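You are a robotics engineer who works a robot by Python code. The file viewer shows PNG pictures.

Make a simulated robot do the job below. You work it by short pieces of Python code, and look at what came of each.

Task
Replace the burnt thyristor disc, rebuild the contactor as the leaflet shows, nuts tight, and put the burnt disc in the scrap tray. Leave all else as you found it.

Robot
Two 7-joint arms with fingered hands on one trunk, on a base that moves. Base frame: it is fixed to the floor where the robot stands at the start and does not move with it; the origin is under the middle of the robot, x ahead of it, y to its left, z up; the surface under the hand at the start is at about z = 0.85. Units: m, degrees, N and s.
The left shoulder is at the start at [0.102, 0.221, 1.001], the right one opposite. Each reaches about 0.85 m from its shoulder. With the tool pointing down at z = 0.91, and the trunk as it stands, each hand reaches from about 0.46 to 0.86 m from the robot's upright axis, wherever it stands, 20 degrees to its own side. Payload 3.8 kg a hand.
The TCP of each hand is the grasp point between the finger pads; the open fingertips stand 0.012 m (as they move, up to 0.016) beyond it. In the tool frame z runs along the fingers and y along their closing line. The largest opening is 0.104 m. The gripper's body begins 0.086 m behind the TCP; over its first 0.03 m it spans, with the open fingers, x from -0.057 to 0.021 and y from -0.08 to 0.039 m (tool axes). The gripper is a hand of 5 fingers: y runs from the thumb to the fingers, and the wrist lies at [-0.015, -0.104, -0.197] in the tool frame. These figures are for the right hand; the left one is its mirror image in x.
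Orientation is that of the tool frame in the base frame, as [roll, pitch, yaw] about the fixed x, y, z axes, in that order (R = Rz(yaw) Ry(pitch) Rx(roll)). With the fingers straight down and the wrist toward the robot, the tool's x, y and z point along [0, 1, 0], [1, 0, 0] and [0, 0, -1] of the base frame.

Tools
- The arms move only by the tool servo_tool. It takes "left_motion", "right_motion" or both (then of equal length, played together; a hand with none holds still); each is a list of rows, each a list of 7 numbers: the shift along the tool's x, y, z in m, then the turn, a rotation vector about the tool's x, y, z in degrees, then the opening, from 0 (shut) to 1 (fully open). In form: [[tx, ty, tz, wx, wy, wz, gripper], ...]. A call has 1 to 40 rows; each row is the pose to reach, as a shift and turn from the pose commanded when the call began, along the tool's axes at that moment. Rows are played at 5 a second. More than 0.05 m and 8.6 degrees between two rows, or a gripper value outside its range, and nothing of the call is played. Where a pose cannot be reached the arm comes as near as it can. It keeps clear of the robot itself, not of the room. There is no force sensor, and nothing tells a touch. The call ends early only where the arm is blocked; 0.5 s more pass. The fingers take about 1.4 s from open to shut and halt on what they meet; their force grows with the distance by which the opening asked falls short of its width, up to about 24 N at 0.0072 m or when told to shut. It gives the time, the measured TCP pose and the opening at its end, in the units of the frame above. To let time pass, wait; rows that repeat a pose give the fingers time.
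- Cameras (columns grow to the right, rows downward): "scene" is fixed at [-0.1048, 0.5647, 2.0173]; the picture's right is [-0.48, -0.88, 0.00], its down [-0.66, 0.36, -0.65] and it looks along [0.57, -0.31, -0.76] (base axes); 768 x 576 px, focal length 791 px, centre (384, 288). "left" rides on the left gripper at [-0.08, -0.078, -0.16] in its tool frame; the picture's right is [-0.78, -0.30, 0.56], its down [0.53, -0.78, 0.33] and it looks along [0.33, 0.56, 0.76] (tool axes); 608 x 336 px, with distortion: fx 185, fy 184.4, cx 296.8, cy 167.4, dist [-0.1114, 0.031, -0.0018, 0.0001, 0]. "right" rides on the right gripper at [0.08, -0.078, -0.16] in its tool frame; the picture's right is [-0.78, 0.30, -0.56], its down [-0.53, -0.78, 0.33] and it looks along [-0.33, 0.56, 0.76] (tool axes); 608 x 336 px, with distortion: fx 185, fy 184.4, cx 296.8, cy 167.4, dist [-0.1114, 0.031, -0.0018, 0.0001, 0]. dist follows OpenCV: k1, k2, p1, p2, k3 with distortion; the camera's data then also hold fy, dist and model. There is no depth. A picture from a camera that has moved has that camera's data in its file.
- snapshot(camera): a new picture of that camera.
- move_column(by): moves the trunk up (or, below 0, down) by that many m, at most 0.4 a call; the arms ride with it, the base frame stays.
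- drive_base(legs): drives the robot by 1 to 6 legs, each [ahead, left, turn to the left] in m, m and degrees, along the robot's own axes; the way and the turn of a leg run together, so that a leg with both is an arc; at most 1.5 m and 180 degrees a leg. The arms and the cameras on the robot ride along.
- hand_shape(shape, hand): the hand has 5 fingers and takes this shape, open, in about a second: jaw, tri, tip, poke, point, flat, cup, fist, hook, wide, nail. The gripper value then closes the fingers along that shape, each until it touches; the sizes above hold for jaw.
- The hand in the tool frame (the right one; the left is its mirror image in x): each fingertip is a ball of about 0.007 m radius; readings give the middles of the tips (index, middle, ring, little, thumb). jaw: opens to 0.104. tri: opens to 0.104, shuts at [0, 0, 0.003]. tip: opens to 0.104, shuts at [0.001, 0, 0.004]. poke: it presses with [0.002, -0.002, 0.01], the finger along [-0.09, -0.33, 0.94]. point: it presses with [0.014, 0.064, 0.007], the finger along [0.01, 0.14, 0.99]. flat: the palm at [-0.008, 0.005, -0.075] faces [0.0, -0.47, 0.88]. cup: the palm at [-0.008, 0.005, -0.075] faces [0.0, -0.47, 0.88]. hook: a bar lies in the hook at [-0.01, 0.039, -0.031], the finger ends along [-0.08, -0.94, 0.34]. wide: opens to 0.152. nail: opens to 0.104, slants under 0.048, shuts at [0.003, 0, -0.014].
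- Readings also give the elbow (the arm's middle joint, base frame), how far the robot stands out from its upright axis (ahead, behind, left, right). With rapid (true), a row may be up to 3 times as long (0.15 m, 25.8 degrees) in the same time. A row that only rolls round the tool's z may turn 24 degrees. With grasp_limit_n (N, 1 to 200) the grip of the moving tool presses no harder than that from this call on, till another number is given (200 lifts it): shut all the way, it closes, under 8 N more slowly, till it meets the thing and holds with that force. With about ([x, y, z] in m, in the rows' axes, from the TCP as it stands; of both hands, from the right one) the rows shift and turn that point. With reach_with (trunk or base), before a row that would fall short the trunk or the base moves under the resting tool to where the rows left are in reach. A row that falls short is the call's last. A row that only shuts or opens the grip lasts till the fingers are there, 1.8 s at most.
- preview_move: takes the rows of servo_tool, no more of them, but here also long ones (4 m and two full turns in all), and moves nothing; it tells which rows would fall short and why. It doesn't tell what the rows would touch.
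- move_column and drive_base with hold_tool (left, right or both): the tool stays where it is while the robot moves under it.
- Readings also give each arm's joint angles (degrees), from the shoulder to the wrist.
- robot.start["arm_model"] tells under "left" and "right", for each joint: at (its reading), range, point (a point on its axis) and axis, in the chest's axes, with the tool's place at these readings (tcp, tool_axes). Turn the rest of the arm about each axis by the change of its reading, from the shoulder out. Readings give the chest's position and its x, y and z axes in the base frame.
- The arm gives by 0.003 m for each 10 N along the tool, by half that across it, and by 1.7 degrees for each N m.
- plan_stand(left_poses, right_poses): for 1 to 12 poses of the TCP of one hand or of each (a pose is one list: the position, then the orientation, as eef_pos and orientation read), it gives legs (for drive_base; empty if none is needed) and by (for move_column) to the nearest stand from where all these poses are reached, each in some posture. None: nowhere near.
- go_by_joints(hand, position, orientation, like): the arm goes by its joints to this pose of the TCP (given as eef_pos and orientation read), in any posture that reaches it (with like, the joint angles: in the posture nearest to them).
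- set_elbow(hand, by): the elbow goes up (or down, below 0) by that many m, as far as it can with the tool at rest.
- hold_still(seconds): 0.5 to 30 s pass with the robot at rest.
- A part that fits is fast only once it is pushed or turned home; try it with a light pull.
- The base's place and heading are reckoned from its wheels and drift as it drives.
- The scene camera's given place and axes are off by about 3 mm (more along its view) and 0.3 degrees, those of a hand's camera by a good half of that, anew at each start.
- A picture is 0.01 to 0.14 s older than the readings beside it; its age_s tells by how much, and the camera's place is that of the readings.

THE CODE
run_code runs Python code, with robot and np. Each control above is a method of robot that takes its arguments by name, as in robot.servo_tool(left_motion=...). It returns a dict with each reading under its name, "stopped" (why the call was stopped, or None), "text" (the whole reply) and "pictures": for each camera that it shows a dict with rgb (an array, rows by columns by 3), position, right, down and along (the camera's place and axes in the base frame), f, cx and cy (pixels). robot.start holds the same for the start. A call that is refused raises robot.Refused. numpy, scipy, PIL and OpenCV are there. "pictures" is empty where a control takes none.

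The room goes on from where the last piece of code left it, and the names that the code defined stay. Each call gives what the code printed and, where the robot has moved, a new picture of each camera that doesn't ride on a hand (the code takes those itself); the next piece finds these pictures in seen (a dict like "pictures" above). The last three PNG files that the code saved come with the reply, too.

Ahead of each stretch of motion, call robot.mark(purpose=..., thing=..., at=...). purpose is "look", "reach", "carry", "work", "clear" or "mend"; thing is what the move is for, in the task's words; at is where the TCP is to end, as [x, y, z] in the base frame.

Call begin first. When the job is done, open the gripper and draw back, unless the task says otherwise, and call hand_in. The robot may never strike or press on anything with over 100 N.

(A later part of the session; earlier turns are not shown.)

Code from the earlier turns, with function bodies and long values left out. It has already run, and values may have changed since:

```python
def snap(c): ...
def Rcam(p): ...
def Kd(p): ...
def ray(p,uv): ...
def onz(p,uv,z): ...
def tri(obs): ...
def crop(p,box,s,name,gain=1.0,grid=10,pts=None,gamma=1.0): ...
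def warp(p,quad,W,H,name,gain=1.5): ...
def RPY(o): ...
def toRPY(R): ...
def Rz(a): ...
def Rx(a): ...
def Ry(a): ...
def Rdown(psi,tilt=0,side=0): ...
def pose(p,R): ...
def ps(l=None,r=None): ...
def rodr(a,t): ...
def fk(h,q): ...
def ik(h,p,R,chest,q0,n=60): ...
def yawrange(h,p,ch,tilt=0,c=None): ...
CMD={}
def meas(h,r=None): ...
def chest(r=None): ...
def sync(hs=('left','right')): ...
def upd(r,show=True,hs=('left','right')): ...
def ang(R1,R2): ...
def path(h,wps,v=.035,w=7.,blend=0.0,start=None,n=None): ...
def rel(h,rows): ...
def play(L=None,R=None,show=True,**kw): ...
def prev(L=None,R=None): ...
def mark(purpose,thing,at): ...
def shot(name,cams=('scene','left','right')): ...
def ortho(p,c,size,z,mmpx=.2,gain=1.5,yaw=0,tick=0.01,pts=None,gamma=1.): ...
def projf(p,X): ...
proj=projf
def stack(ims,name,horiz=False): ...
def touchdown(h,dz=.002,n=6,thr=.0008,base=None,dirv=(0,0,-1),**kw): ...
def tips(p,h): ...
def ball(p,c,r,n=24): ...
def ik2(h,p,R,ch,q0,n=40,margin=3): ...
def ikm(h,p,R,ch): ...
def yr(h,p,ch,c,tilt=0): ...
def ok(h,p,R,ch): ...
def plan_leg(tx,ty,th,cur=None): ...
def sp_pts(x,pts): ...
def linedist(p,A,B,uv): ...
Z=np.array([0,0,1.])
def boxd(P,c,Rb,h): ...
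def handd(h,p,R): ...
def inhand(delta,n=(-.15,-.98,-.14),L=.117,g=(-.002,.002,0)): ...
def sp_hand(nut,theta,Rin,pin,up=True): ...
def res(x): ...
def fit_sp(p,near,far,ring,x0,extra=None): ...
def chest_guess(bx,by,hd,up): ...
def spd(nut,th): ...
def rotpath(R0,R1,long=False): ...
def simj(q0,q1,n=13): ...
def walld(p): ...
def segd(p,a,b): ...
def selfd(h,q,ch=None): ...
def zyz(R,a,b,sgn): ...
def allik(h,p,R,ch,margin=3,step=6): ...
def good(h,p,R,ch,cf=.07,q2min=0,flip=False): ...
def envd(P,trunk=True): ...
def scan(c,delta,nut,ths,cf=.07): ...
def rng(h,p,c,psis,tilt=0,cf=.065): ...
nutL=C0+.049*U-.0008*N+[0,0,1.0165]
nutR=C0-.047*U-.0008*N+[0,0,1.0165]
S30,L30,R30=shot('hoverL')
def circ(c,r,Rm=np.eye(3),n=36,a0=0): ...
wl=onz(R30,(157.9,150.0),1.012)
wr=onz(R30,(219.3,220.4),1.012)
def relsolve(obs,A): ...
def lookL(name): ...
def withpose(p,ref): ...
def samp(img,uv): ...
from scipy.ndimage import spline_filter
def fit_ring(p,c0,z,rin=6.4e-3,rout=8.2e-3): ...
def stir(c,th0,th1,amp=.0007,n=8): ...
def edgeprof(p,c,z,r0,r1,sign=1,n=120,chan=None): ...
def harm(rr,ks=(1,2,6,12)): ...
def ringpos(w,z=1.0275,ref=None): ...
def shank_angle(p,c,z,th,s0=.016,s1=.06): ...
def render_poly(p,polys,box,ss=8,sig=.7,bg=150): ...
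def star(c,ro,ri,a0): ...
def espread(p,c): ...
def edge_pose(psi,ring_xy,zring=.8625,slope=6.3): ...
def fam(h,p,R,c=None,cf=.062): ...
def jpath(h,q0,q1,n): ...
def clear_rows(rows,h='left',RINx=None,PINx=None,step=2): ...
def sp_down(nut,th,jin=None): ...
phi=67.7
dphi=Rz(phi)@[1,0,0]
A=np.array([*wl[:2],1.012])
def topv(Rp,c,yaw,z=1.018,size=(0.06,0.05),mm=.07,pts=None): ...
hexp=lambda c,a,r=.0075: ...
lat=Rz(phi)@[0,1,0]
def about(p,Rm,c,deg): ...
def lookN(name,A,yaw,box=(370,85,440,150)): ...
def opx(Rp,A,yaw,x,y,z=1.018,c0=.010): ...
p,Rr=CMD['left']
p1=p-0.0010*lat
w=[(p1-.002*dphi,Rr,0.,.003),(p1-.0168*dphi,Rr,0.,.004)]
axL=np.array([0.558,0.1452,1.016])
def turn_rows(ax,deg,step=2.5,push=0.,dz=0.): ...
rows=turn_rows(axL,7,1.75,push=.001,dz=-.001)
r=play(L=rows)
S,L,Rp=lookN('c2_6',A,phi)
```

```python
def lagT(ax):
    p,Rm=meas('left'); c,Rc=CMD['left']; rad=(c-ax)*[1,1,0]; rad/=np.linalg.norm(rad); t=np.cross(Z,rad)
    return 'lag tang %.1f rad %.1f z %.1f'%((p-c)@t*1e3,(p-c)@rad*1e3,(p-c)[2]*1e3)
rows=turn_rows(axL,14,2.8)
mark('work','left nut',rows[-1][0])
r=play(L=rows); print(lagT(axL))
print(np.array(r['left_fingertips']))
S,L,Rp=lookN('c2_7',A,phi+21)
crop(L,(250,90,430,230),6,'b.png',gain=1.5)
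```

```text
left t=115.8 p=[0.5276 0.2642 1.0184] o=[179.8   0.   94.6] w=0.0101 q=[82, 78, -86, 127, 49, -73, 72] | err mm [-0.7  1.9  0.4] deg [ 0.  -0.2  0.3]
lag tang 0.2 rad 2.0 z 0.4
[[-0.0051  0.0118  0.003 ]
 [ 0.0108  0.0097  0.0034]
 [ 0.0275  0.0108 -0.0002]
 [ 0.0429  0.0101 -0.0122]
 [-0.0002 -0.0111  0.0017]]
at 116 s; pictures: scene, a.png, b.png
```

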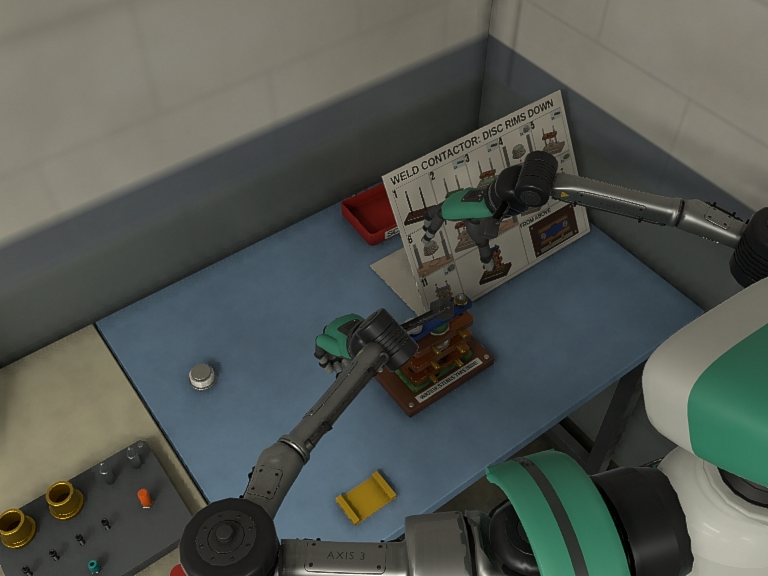

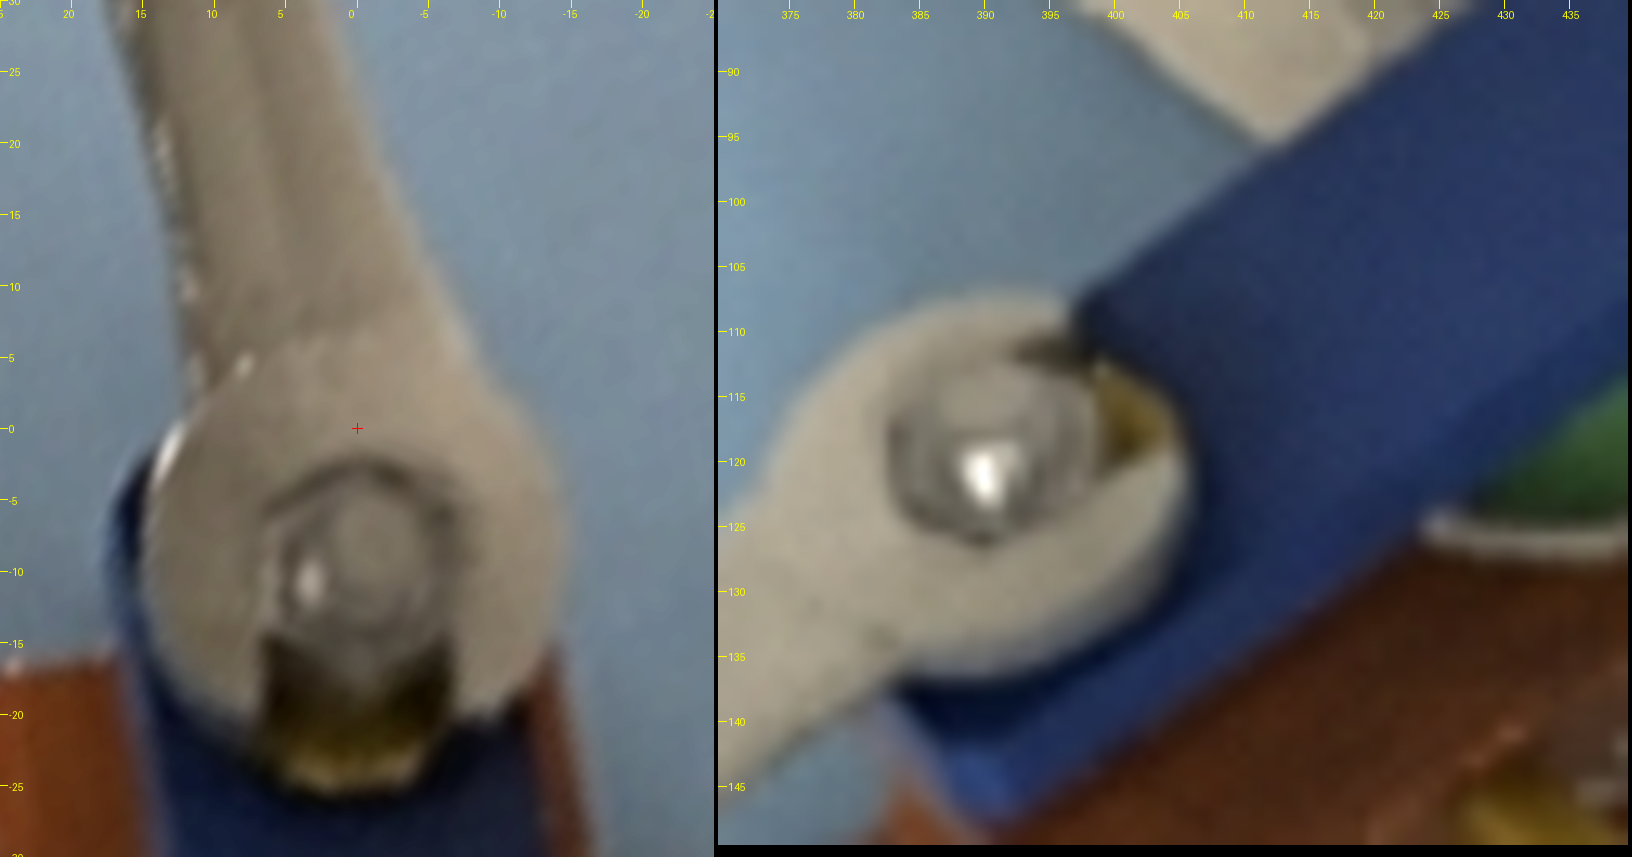

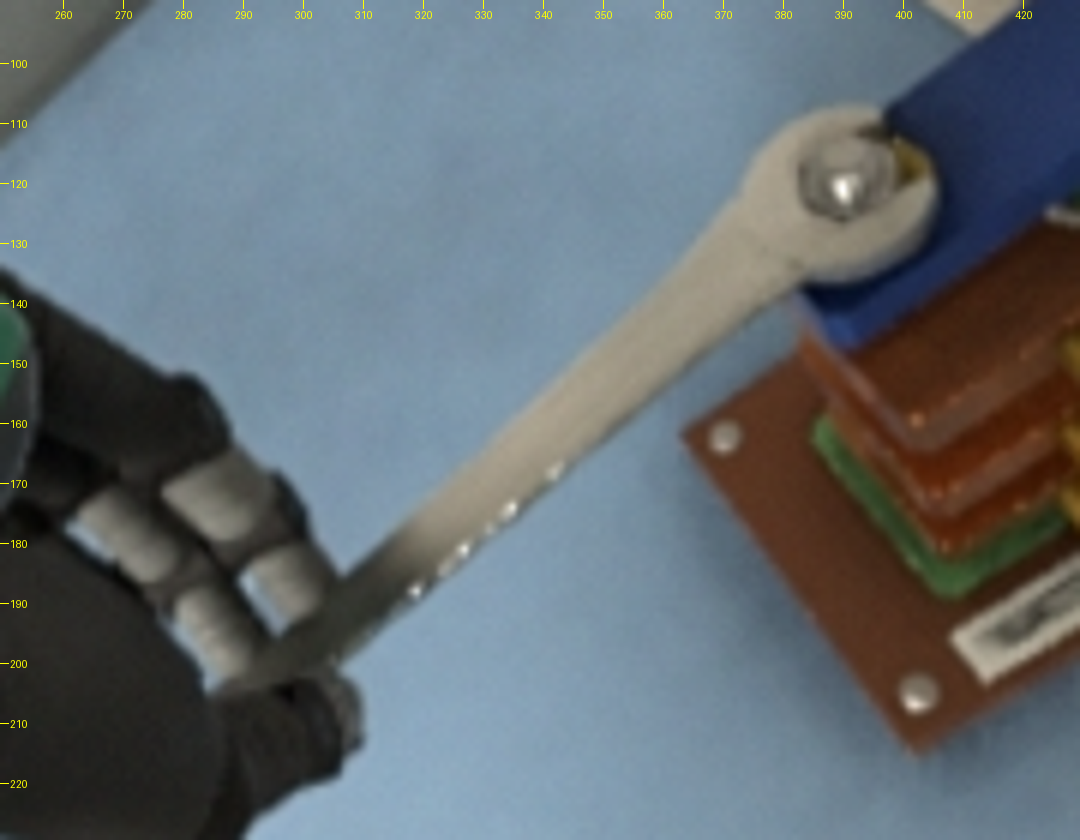

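```python
axL=np.array([0.556,0.145,1.016])
rows=turn_rows(axL,24,4,push=-.001)
print(prev(L=rows)[:200])
mark('work','left nut',rows[-1][0])
r=play(L=rows); print(lagT(axL))
print(np.array(r['left_fingertips']))
S,L,Rp=lookN('c2_8',A,phi+45)
crop(L,(250,0,560,230),4,'b.png',gain=1.5)
```

```text
every row is in reach
left fingertips at the last pose, as now bent (base frame): [[0.496, 0.242, 1.015], [0.486, 0.256, 1.015], [0.479, 0.271, 1.018], [0.471, 0.284, 1.03], [0.472, 0.236, 1.016]]
left t=117.5 p=[0.4819 0.241  1.0165] o=[179.8   0.3 118.3] w=0.0101 q=[87, 69, -91, 134, 48, -97, 104] | err mm [-0.5 -0.7 -1.5] deg [-0.2 -0.3  0. ]
lag tang 0.8 rad -0.3 z -1.5
[[-0.0051  0.0118  0.003 ]
 [ 0.0113  0.0098  0.0019]
 [ 0.0267  0.0101 -0.0002]
 [ 0.0429  0.0101 -0.0122]
 [-0.0002 -0.0111  0.0017]]
at 117 s; pictures: scene, a.png, b.png
```

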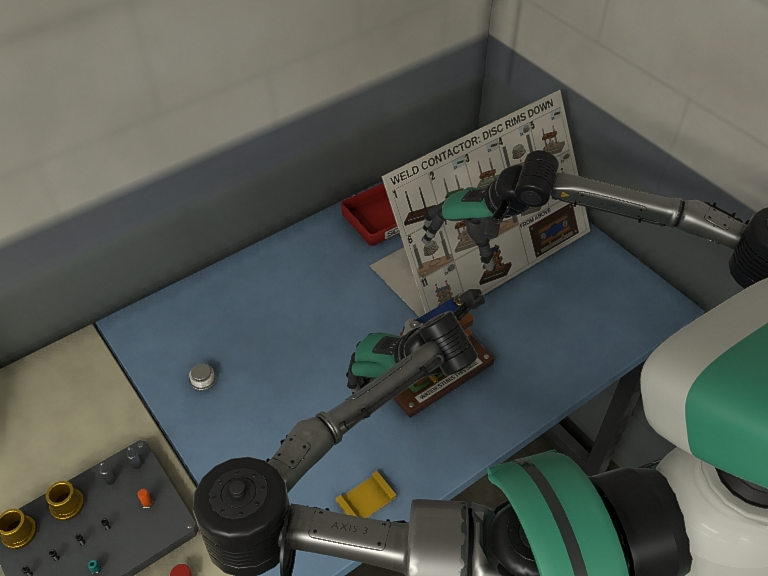

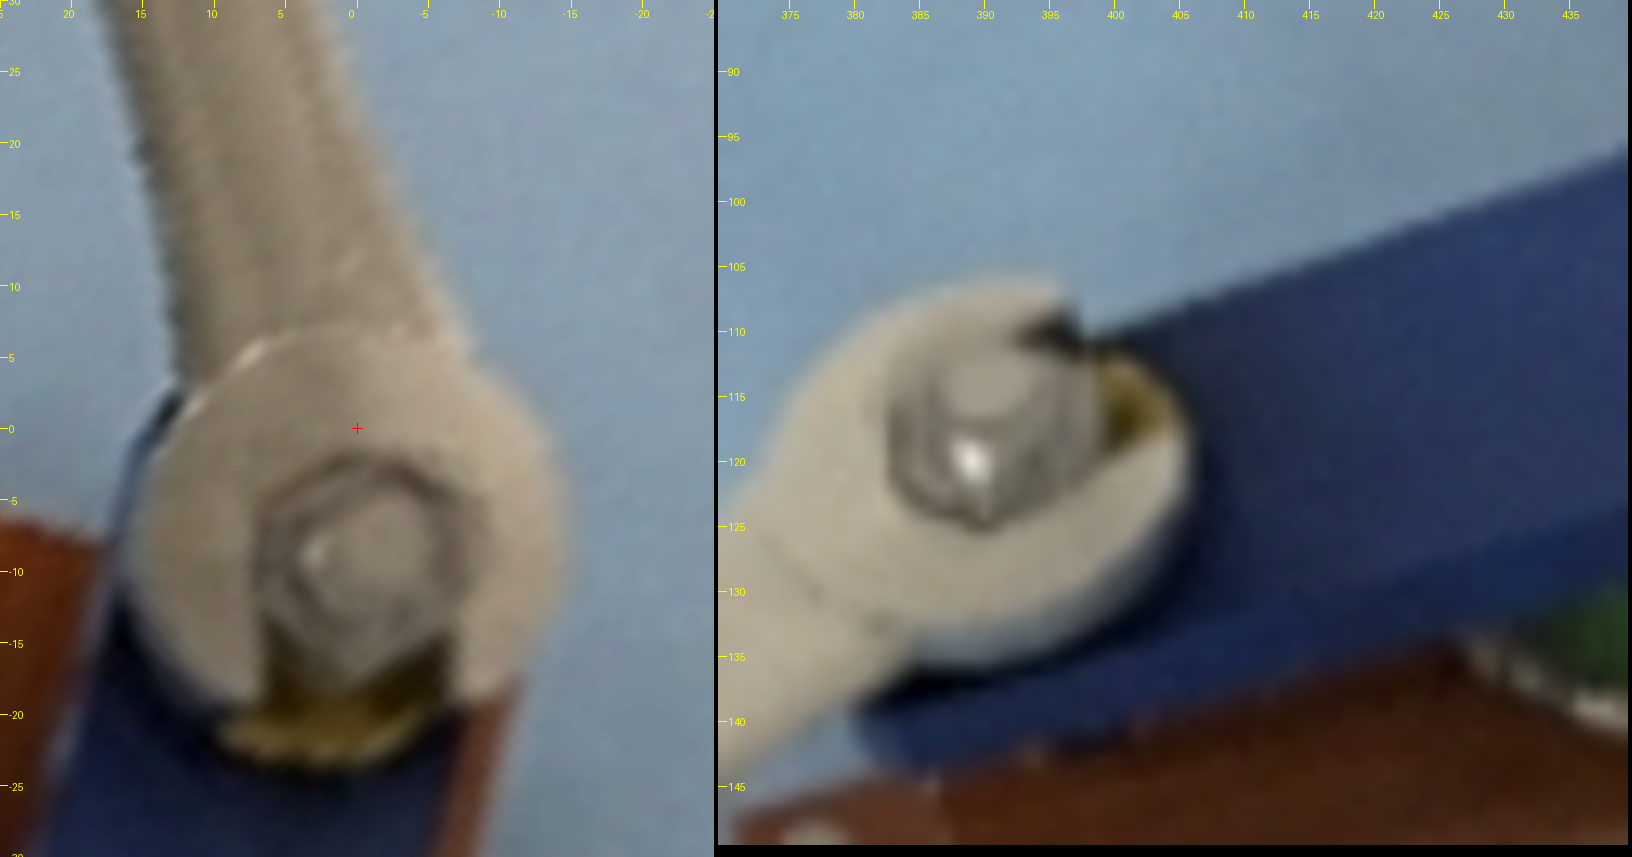

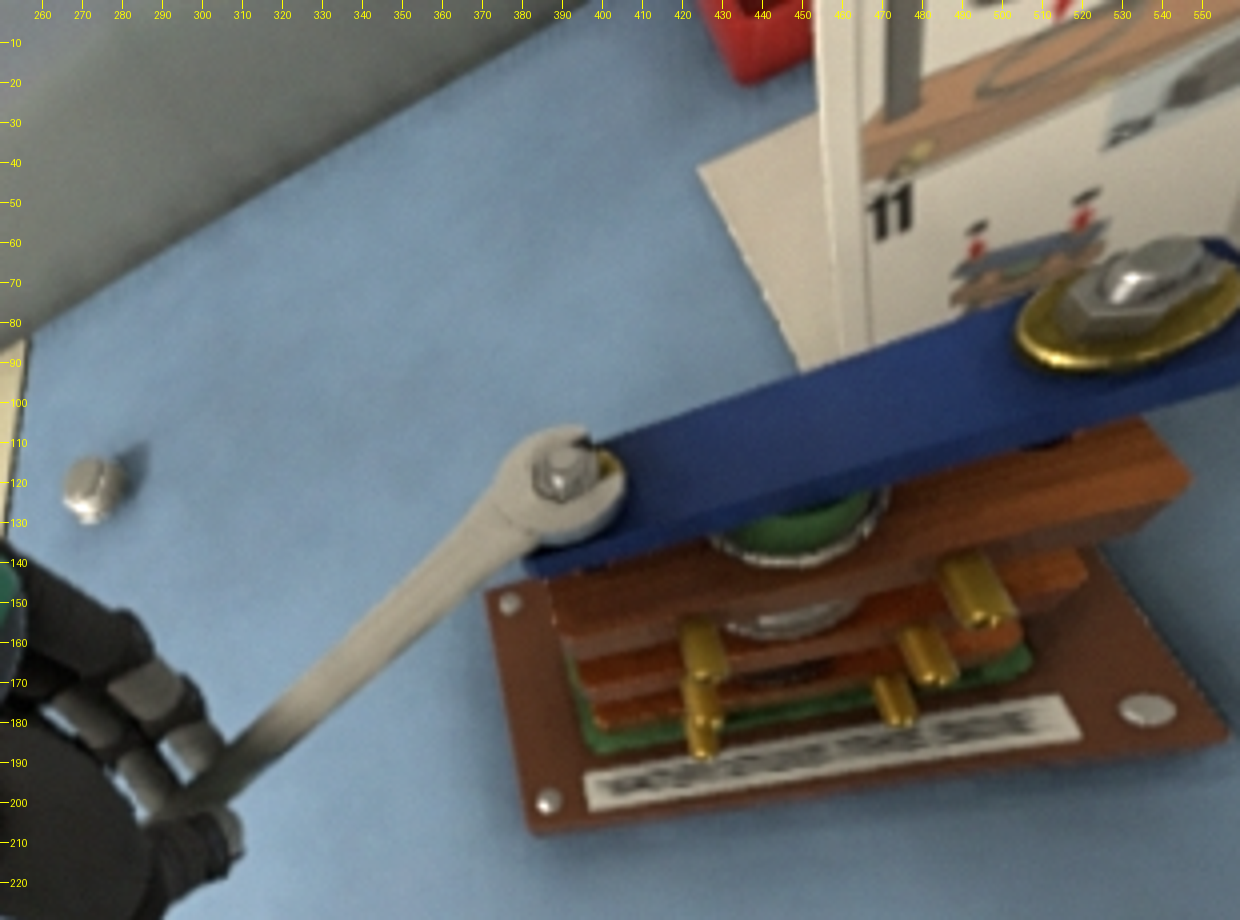

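```python
rows=turn_rows(axL,15,5)
pe,Re=rows[-1][:2]
JIN2=Re.T@(axL-pe); print(JIN2)
axR=axL+np.r_[(wr-wl)[:2],0]
phi=127.7; dphi=Rz(phi)@[1,0,0]; lat=Rz(phi)@[0,1,0]
off=pe-axL
w=[(pe+.016*dphi,Re,0.,.008),(pe+.030*dphi+[0,0,.008],Re,0.,.012),(np.array([.522,.135,1.016+.022])+off,Re,0.,.025),(axR+.022*dphi+[0,0,.022]+off,Re,0.,.025)]
rows2=path('left',w,start=(pe,Re,0.),blend=.3)
print(prev(L=rows+rows2)[:200]); clear_rows(rows2,step=1)
mark('work','left nut',pe)
play(L=rows)
mark('reach','right nut with the spanner',w[-1][0])
r=play(L=rows2)
print(np.array(r['left_fingertips']))
AR=np.array([*wr[:2],1.012])
S,L,Rp=lookN('c2_9',AR,phi,box=(370,85,440,150))
crop(L,(250,0,560,230),4,'b.png',gain=1.5)
```

```text
[-0.1201  0.019   0.002 ]
every row is in reach
left fingertips at the last pose, as now bent (base frame): [[0.472, 0.145, 1.037], [0.459, 0.156, 1.038], [0.448, 0.168, 1.04], [0.437, 0.179, 1.052], [0.451, 0.134, 1.038]]
77 84 94 102 98 87 71 61 58
left t=118.5 p=[0.4603 0.2196 1.0181] o=[-179.9    0.1  133.3] w=0.0101 q=[86, 59, -89, 132, 54, -111, 123] | err mm [0.4 0.2 0.1] deg [-0.1  0.  -0. ]
left t=120.8 p=[0.4595 0.141  1.0396] o=[-179.8   -0.2  133.2] w=0.0106 q=[100, 41, -100, 123, 66, -110, 133] | err mm [ 0.1 -0.3 -0.4] deg [ 0.   0.3 -0.1]
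[[-0.005   0.0115  0.0027]
 [ 0.0106  0.0087  0.0018]
 [ 0.0259  0.0106  0.    ]
 [ 0.0429  0.0101 -0.0122]
 [ 0.0002 -0.0102  0.0021]]
at 121 s; pictures: scene, a.png, b.png
```

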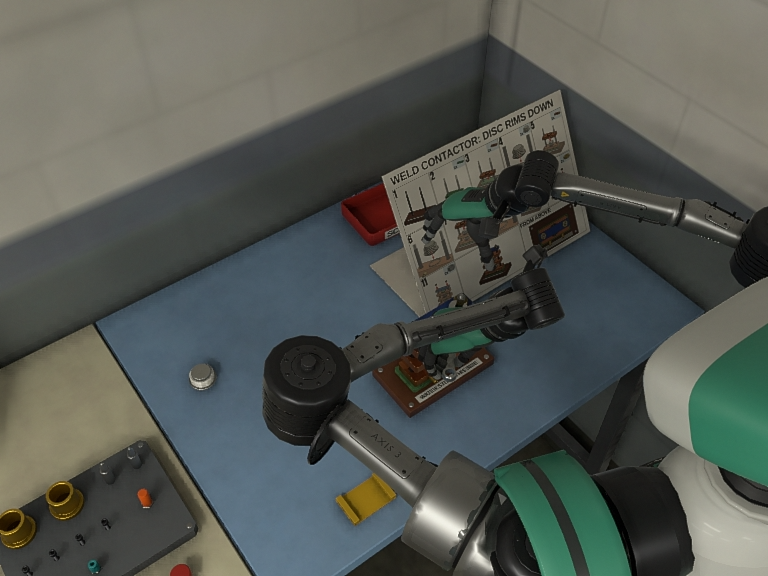

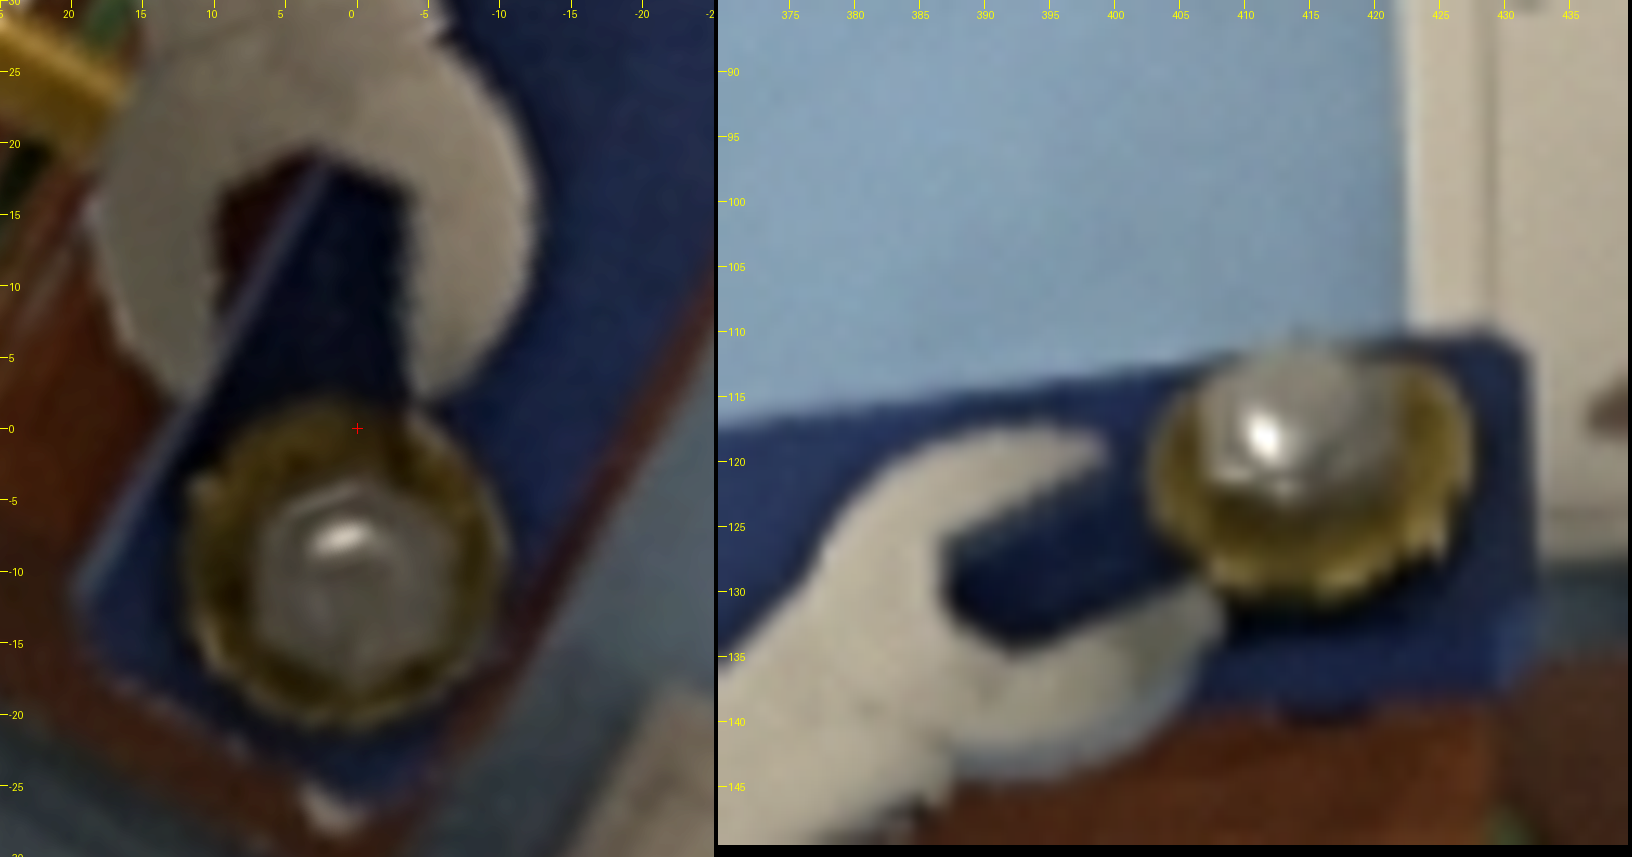

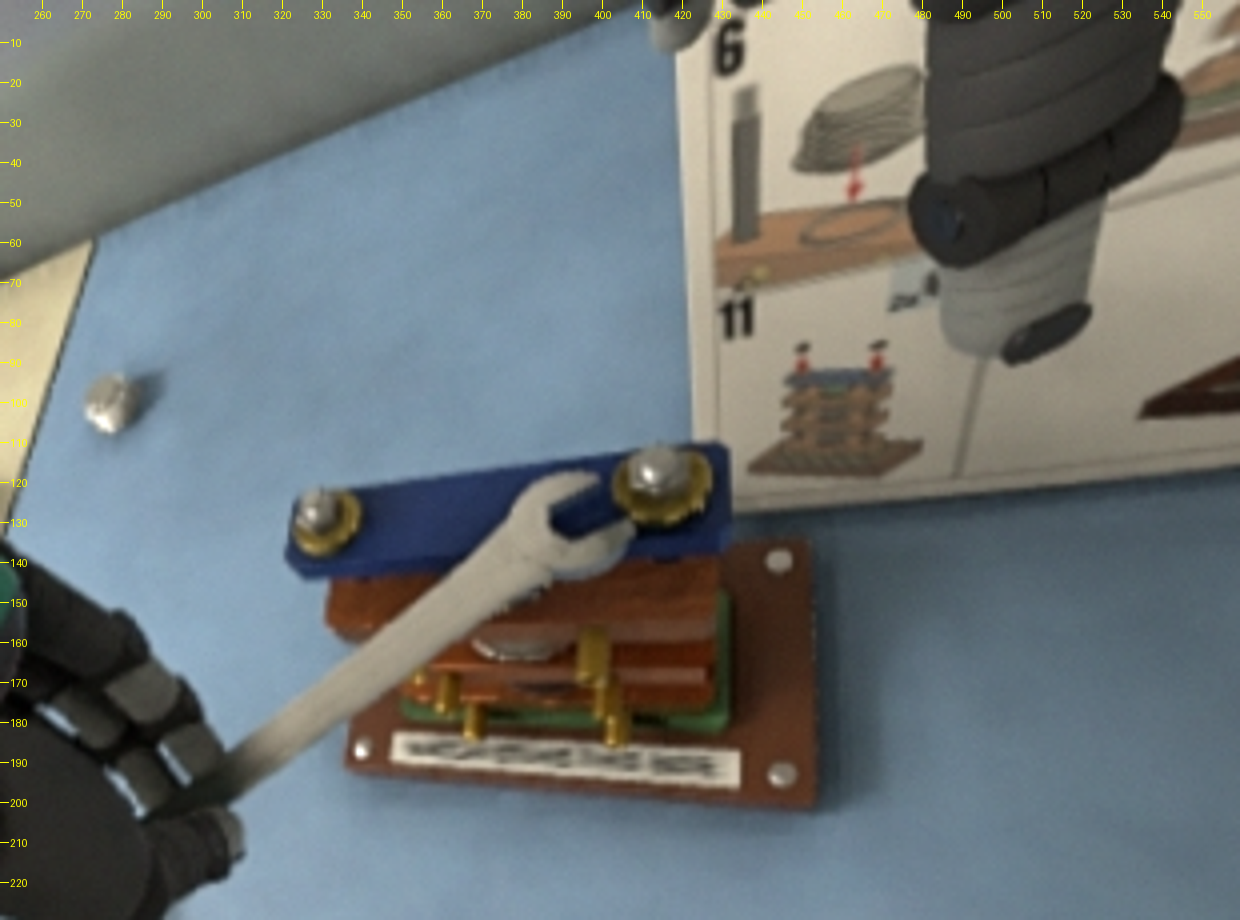

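```python
def jawmeas(L,Rp,A,yaw,wl_px,wr_px,items):
    for nm,ul,o in items:
        d,e=relsolve([(L,(0,0,0),wl_px,ul),(Rp,(0,0,0),wr_px,opx(Rp,A,yaw,*o))],A); print(nm,(Rz(yaw).T@d).round(1),e)
jawmeas(L,Rp,AR,phi,(415.2,120.6),(219.3,220.4),(('near tip',(406.3,129.3),(2,10.3)),('far tip',(399.3,120),(2,-3.8)),('throat',(386.8,131),(20,2.8)),('far corner',(386.6,126),(16.7,-4)),('near corner',(392.5,135),(16.5,9.8))))
```

```text
near tip [13.6 10.8 13.3] [ 0.68 -0.24 -0.68 -0.45]
far tip [13.2 -3.2 10.5] [ 0.56 -0.2  -0.55 -0.37]
throat [30.   4.4 17.2] [-0.38  0.13  0.33  0.23]
far corner [26.9 -2.7 13.3] [-0.15  0.05  0.13  0.09]
near corner [27.2 10.8 16.4] [ 0.19 -0.06 -0.17 -0.12]
at 121 s; pictures: none, as the robot has not moved
```

```python
p,Rr=CMD['left']
p1=p-.0037*lat-.007*dphi
w=[(p1+[0,0,.001],Rr,0.,.008),(np.r_[p1[:2],1.018],Rr,0.,.009)]
mark('reach','right nut with the spanner',w[-1][0])
r=play(L=path('left',w))
print(np.array(r['left_fingertips']))
S,L,Rp=lookN('c2_10',AR,phi)
```

```text
left t=122.2 p=[0.4655 0.1382 1.0182] o=[-179.8   -0.1  133.1] w=0.0107 q=[106, 39, -108, 122, 68, -103, 136] | err mm [-1.1  0.1  0.2] deg [-0.1  0.2 -0.2]
[[-0.0044  0.0124  0.0031]
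 [ 0.0106  0.0087  0.0018]
 [ 0.028   0.0102  0.0001]
 [ 0.0429  0.0101 -0.0122]
 [ 0.0002 -0.0102  0.0021]]
at 122 s; pictures: scene, a.png
```

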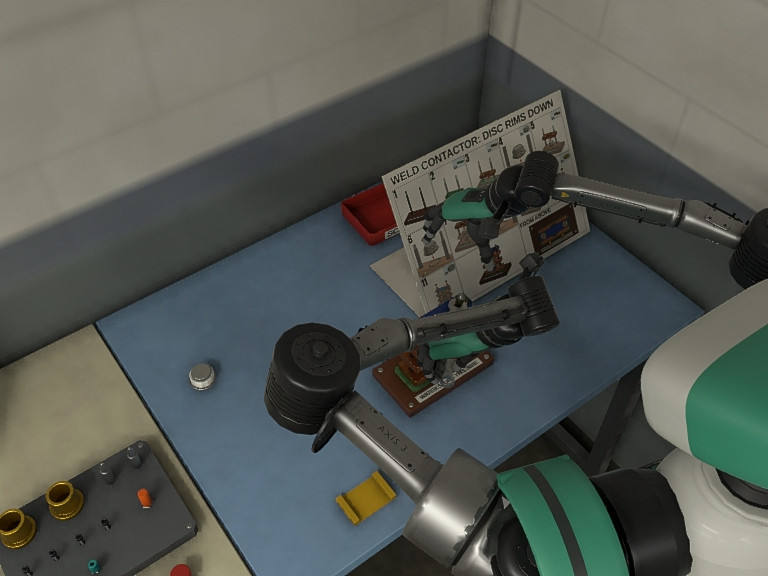

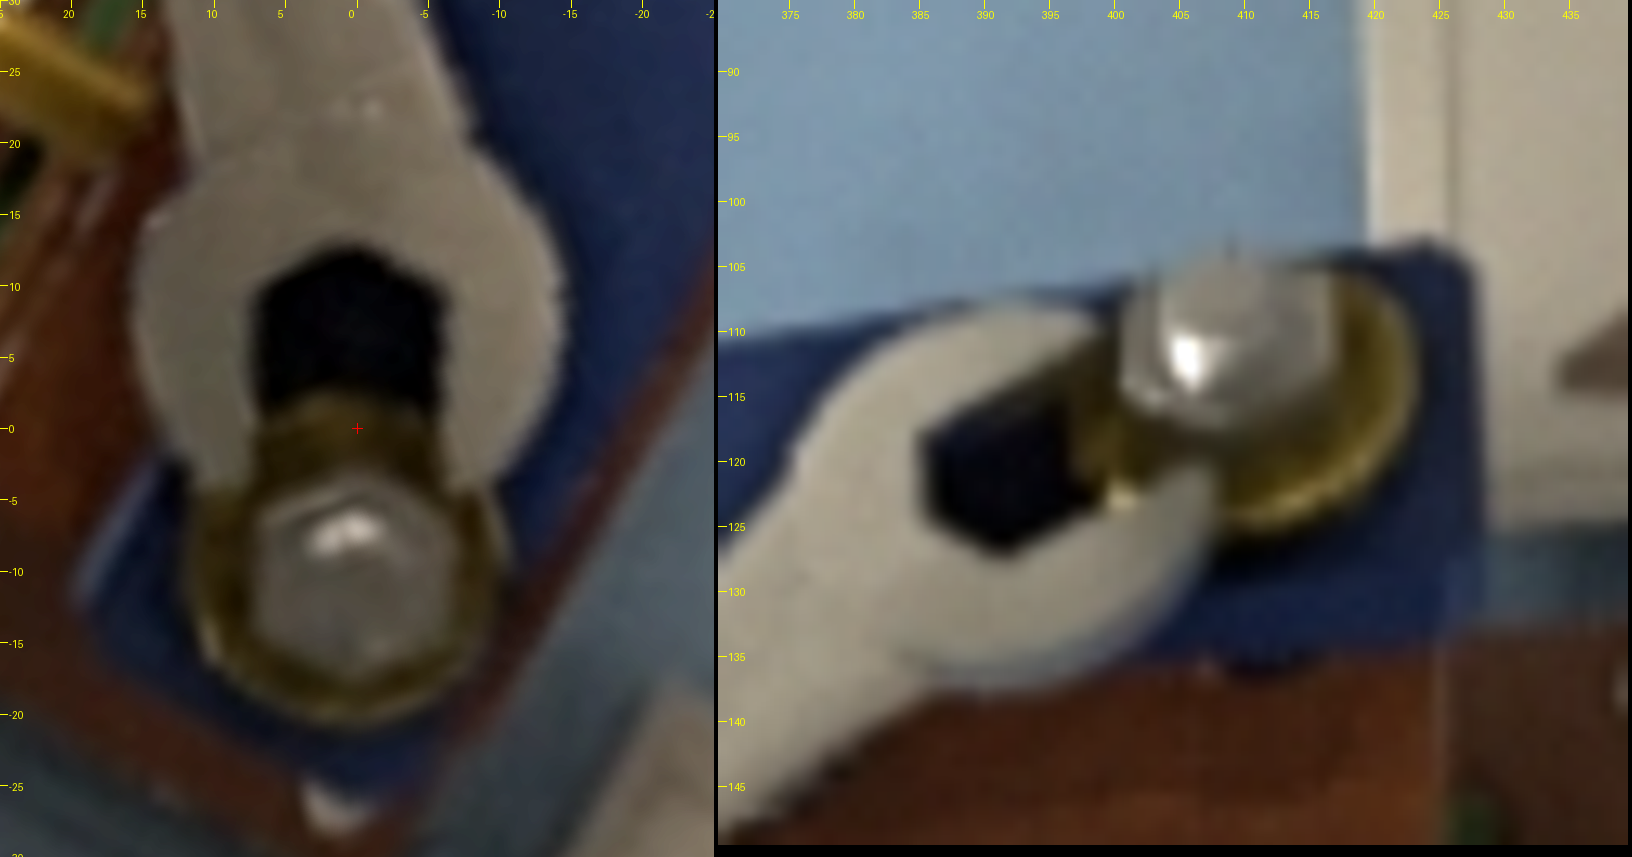

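```python
p,Rr=CMD['left']
p1=p-0.0004*lat
w=[(p1-.002*dphi,Rr,0.,.003),(p1-.0163*dphi,Rr,0.,.004)]
mark('reach','right nut with the spanner',w[-1][0])
r=play(L=path('left',w))
print(np.array(r['left_fingertips']))
S,L,Rp=lookN('c2_11',AR,phi)
p,Rr=CMD['left']; print(p+Rr@JIN2, axR)
```

```text
left t=123.9 p=[0.4764 0.1261 1.0187] o=[-179.8   -0.1  133.1] w=0.0104 q=[105, 37, -108, 118, 68, -103, 135] | err mm [-0.5  0.7  0.7] deg [-0.1  0.2 -0.2]
[[-0.0044  0.0124  0.0031]
 [ 0.0104  0.0104  0.0022]
 [ 0.028   0.0102  0.0001]
 [ 0.0429  0.0101 -0.0122]
 [ 0.0002 -0.0102  0.0021]]
[0.573 0.051 1.016] [0.569  0.0496 1.016 ]
at 124 s; pictures: scene, a.png
```

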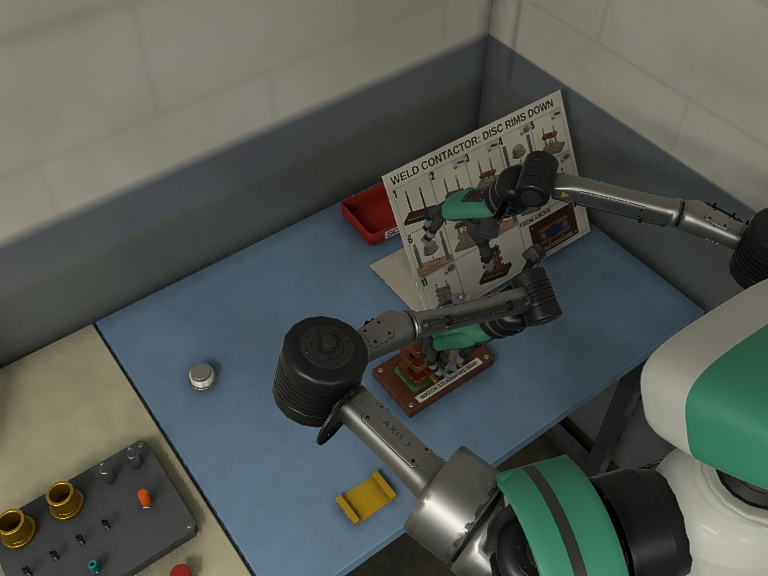

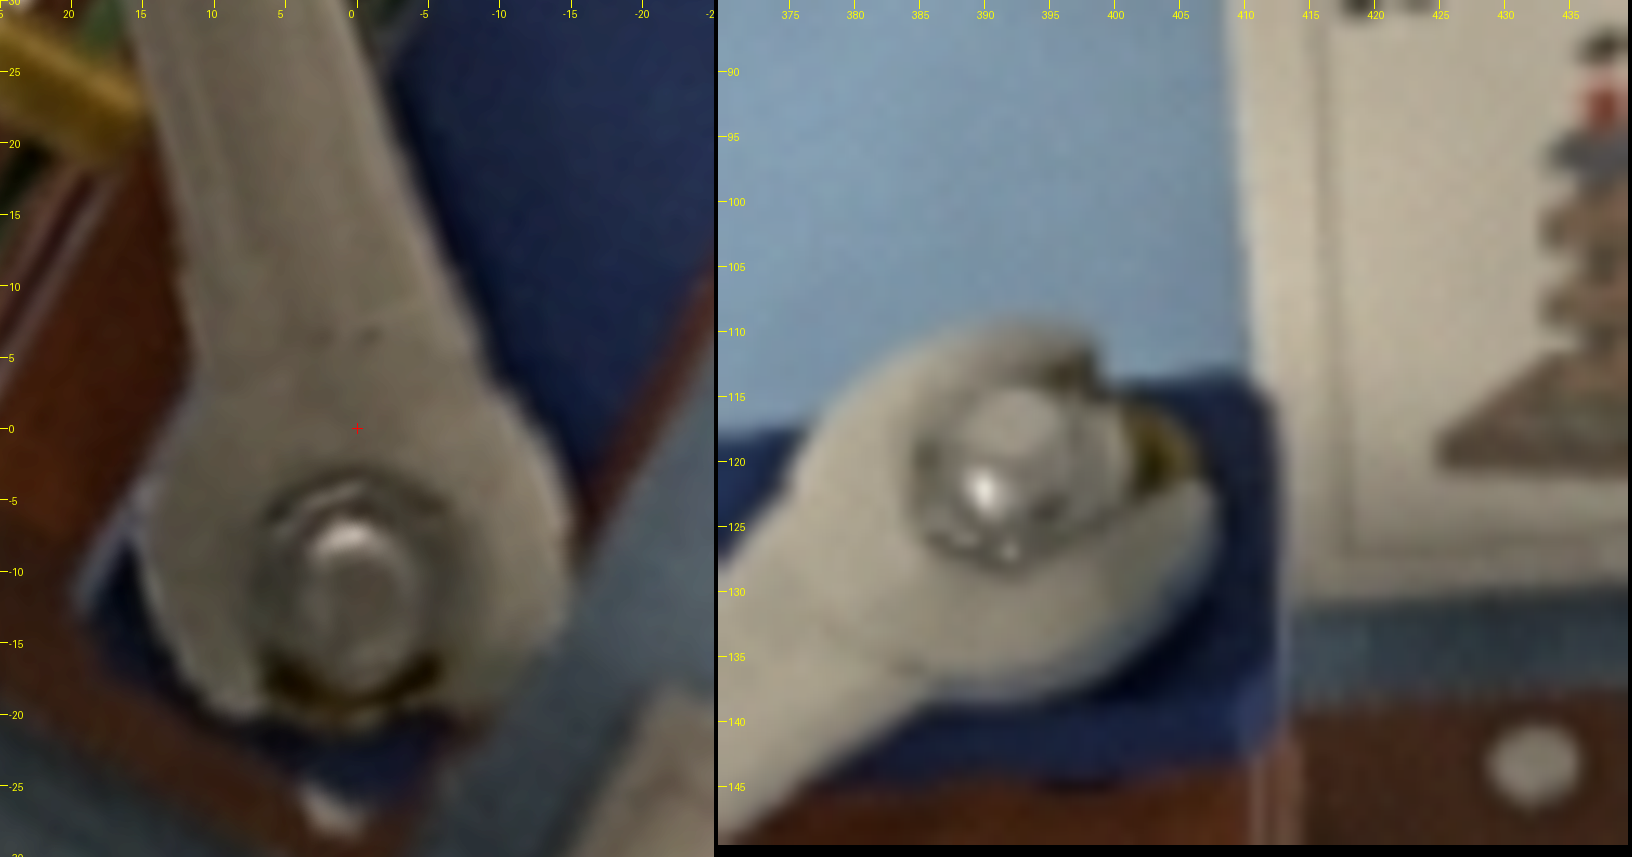

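```python
axR=np.array([0.571,0.0503,1.016])
def shank2(Rp,A,th,s0=.03,s1=.085,z=1.017):
    a=Rp['rgb'].astype(float); g=spline_filter(a.mean(2),3)
    return None
mark('work','right nut',about(*CMD['left'],axR,12)[0])
seq=[]
for k in range(5):
    r=play(L=turn_rows(axR,2.4,1.2,push=.0005 if k==0 else 0),show=False); print(lagT(axR), np.array(r['left_orientation']), np.array(r['left_fingertips'])[[0,1,2,4],1], r['left_gripper_width'])
    seq.append(shot('c2_12_%d'%k))
stack([crop(withpose(s[2],R30),(130,120,250,250),5,None,gain=1.8) for s in (seq[0],seq[-1])],'a.png',True)
stack([crop(s[1],(370,100,420,145),6,None,gain=1.6) for s in seq],'b.png',True)
```

```text
lag tang 0.3 rad 2.1 z 1.8 [-179.8    0.2  135.5] [ 0.0124  0.0104  0.0102 -0.0102] 0.0104
lag tang 0.8 rad 1.3 z 0.5 [-179.8    0.2  138.3] [ 0.0124  0.0104  0.0102 -0.0109] 0.0103
lag tang 0.5 rad 1.1 z -0.6 [-179.9    0.2  140.4] [ 0.0121  0.0104  0.0102 -0.0101] 0.0104
lag tang -0.5 rad 1.5 z -0.4 [-179.8   -0.1  143.1] [ 0.0121  0.0104  0.0106 -0.0101] 0.0104
lag tang -0.3 rad 0.9 z -0.2 [-179.8   -0.1  145. ] [ 0.0121  0.0104  0.0099 -0.0101] 0.0104
at 128 s; pictures: scene, a.png, b.png
```

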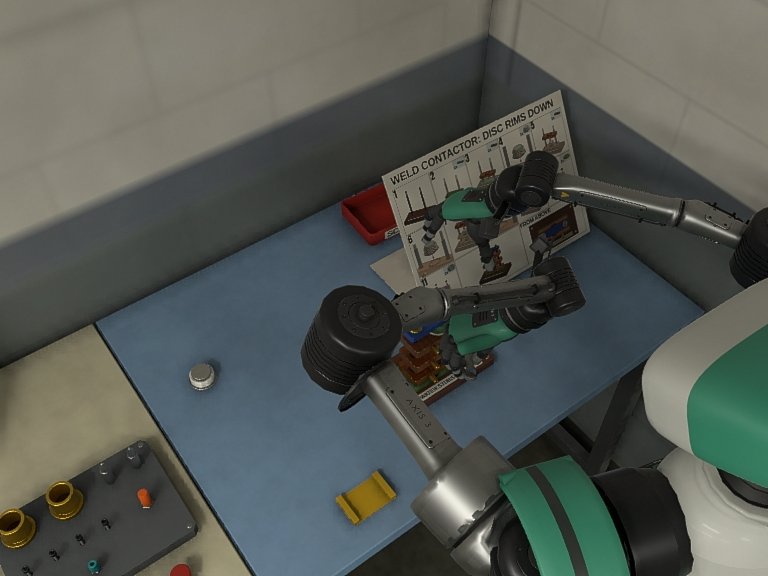

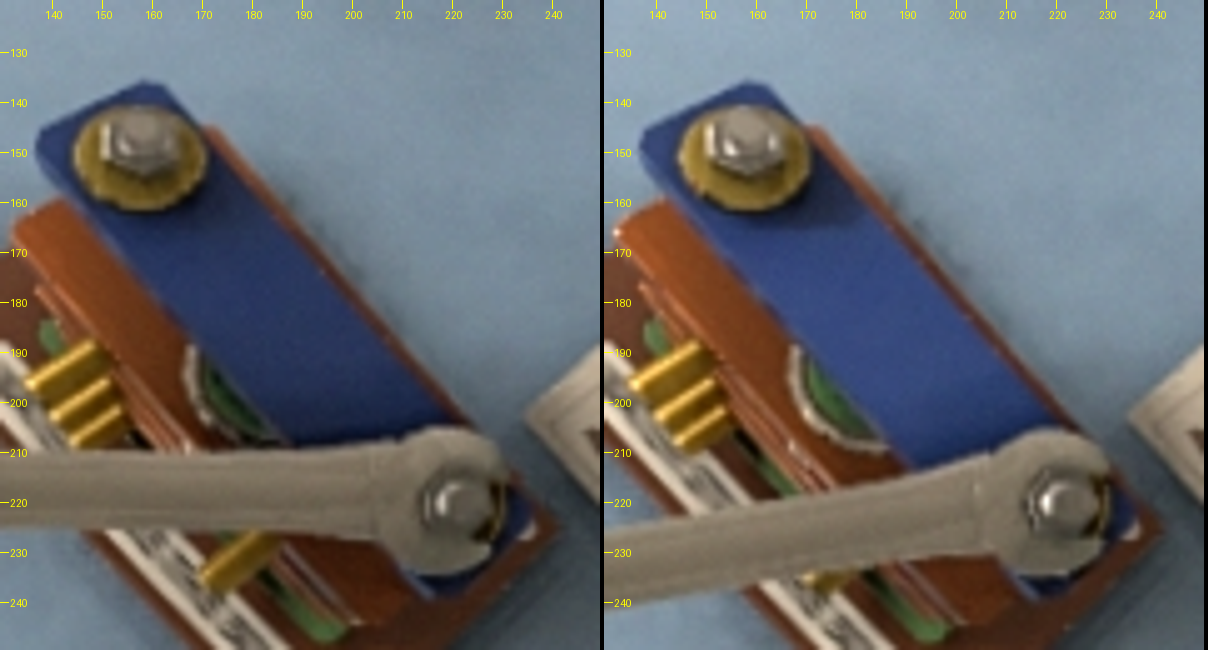

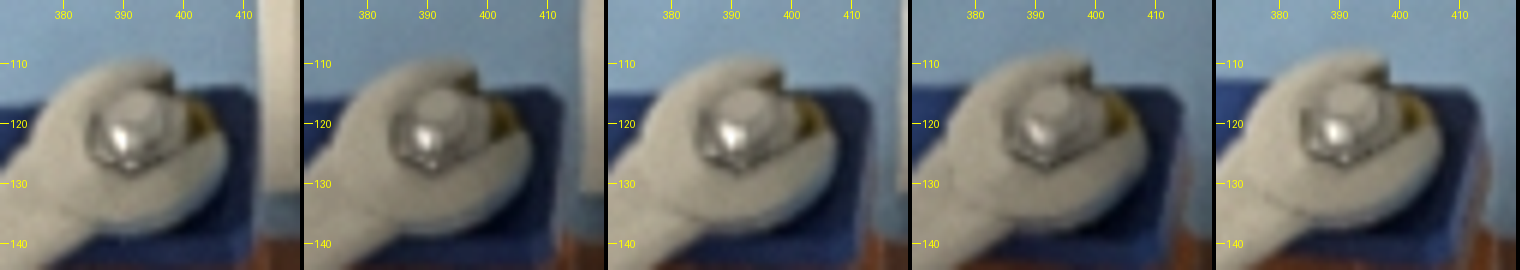

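```python
for d in (24,28,33):
    rows=turn_rows(axR,d,4); print(d,prev(L=rows)[:300])
print('right hand over nuts')
for nm,nut in (('R',nutR),('L',nutL)):
    for psi in range(-30,241,15):
        Rh=Rdown(psi); p=nut+[0,0,.005]
        g=[a for a in allik('right',p,Rh,chest(),step=4) if a[1]>.062 and a[0][5]>0]
        g.sort(key=lambda a:a[2][2])
        print(nm,psi,'handd %.3f'%handd('right',p+[0,0,.0],Rh),len(g),[(a[0].round(0).astype(int).tolist(),round(float(a[2][2]),2)) for a in (g[0],g[-1])] if g else '')
```

```text
24 every row is in reach
left fingertips at the last pose, as now bent (base frame): [[0.459, 0.066, 1.015], [0.442, 0.067, 1.015], [0.425, 0.071, 1.018], [0.41, 0.073, 1.03], [0.449, 0.045, 1.016]]
28 every row is in reach
left fingertips at the last pose, as now bent (base frame): [[0.458, 0.058, 1.015], [0.441, 0.058, 1.015], [0.424, 0.06, 1.018], [0.409, 0.062, 1.03], [0.449, 0.036, 1.016]]
33 every row is in reach
left fingertips at the last pose, as now bent (base frame): [[0.458, 0.048, 1.015], [0.441, 0.047, 1.015], [0.424, 0.047, 1.018], [0.409, 0.048, 1.03], [0.451, 0.026, 1.016]]
right hand over nuts
R -30 handd -0.013 0 
R -15 handd -0.013 0 
R 0 handd -0.013 0 
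R 15 handd -0.012 9 [([84, -19, -80, 42, -138, 111, -64], 1.21), ([97, -20, -106, 42, -106, 102, -58], 1.26)]
R 30 handd -0.012 21 [([74, -13, -68, 58, -156, 112, -78], 1.17), ([114, -19, -129, 58, -81, 82, -62], 1.33)]
R 45 handd -0.012 25 [([70, -8, -66, 69, -161, 108, -91], 1.15), ([123, -18, -136, 69, -75, 66, -70], 1.37)]
R 60 handd -0.012 27 [([68, -2, -65, 77, -159, 101, -103], 1.14), ([129, -18, -142, 77, -74, 51, -78], 1.39)]
R 75 handd -0.012 28 [([64, 2, -61, 83, -159, 95, -117], 1.12), ([131, -14, -142, 83, -78, 40, -87], 1.41)]
R 90 handd -0.013 29 [([59, 3, -54, 86, -159, 89, -136], 1.1), ([131, -9, -142, 86, -82, 31, -99], 1.41)]
R 105 handd -0.013 32 [([52, 0, -44, 86, -158, 86, -157], 1.07), ([131, -6, -144, 86, -74, 21, -121], 1.41)]
R 120 handd -0.013 28 [([59, 8, -51, 84, -139, 78, -167], 1.1), ([128, -2, -143, 84, -51, 16, -160], 1.4)]
R 135 handd -0.013 11 [([44, -17, -18, 80, -161, 91, 154], 1.06), ([125, 0, -142, 80, -22, 20, 155], 1.38)]
R 150 handd -0.014 39 [([49, -16, -16, 73, -152, 94, 139], 1.08), ([122, 0, -143, 73, -2, 30, 123], 1.37)]
R 165 handd -0.014 38 [([54, -17, -13, 63, -146, 97, 125], 1.1), ([118, -2, -144, 63, 5, 44, 105], 1.35)]
R 180 handd -0.014 27 [([70, -2, -46, 50, -104, 88, 118], 1.16), ([111, -5, -141, 50, 2, 59, 95], 1.32)]
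R 195 handd -0.014 0 
R 210 handd -0.015 0 
R 225 handd -0.015 0 
R 240 handd -0.015 0 
L -30 handd -0.013 0 
L -15 handd -0.013 0 
L 0 handd -0.013 0 
L 15 handd -0.012 0 
L 30 handd -0.012 0 
L 45 handd -0.012 0 
L 60 handd -0.012 18 [([72, -17, -71, 62, -157, 100, -96], 1.16), ([110, -20, -117, 62, -97, 75, -77], 1.31)]
L 75 handd -0.012 23 [([69, -12, -68, 71, -158, 95, -110], 1.15), ([120, -19, -128, 71, -87, 56, -86], 1.36)]
L 90 handd -0.013 27 [([63, -9, -62, 76, -160, 89, -127], 1.12), ([126, -18, -133, 76, -82, 41, -97], 1.38)]
L 105 handd -0.013 31 [([58, -9, -55, 78, -158, 84, -146], 1.1), ([130, -19, -140, 78, -69, 26, -116], 1.4)]
L 120 handd -0.013 34 [([53, -11, -45, 78, -157, 82, -168], 1.08), ([129, -17, -142, 78, -48, 18, -151], 1.39)]
L 135 handd -0.013 19 [([48, -18, -33, 74, -158, 85, 167], 1.08), ([126, -14, -142, 74, -20, 19, 166], 1.38)]
L 150 handd -0.014 29 [([52, -18, -30, 68, -148, 86, 151], 1.09), ([123, -14, -144, 68, 4, 28, 130], 1.37)]
L 165 handd -0.014 36 [([57, -20, -28, 58, -139, 88, 135], 1.11), ([117, -14, -143, 58, 6, 41, 113], 1.34)]
L 180 handd -0.014 33 [([66, -19, -31, 44, -126, 89, 120], 1.15), ([110, -17, -141, 44, 5, 56, 101], 1.31)]
L 195 handd -0.014 0 
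L 210 handd -0.015 0 
L 225 handd -0.015 0 
L 240 handd -0.015 0
at 128 s; pictures: scene
```

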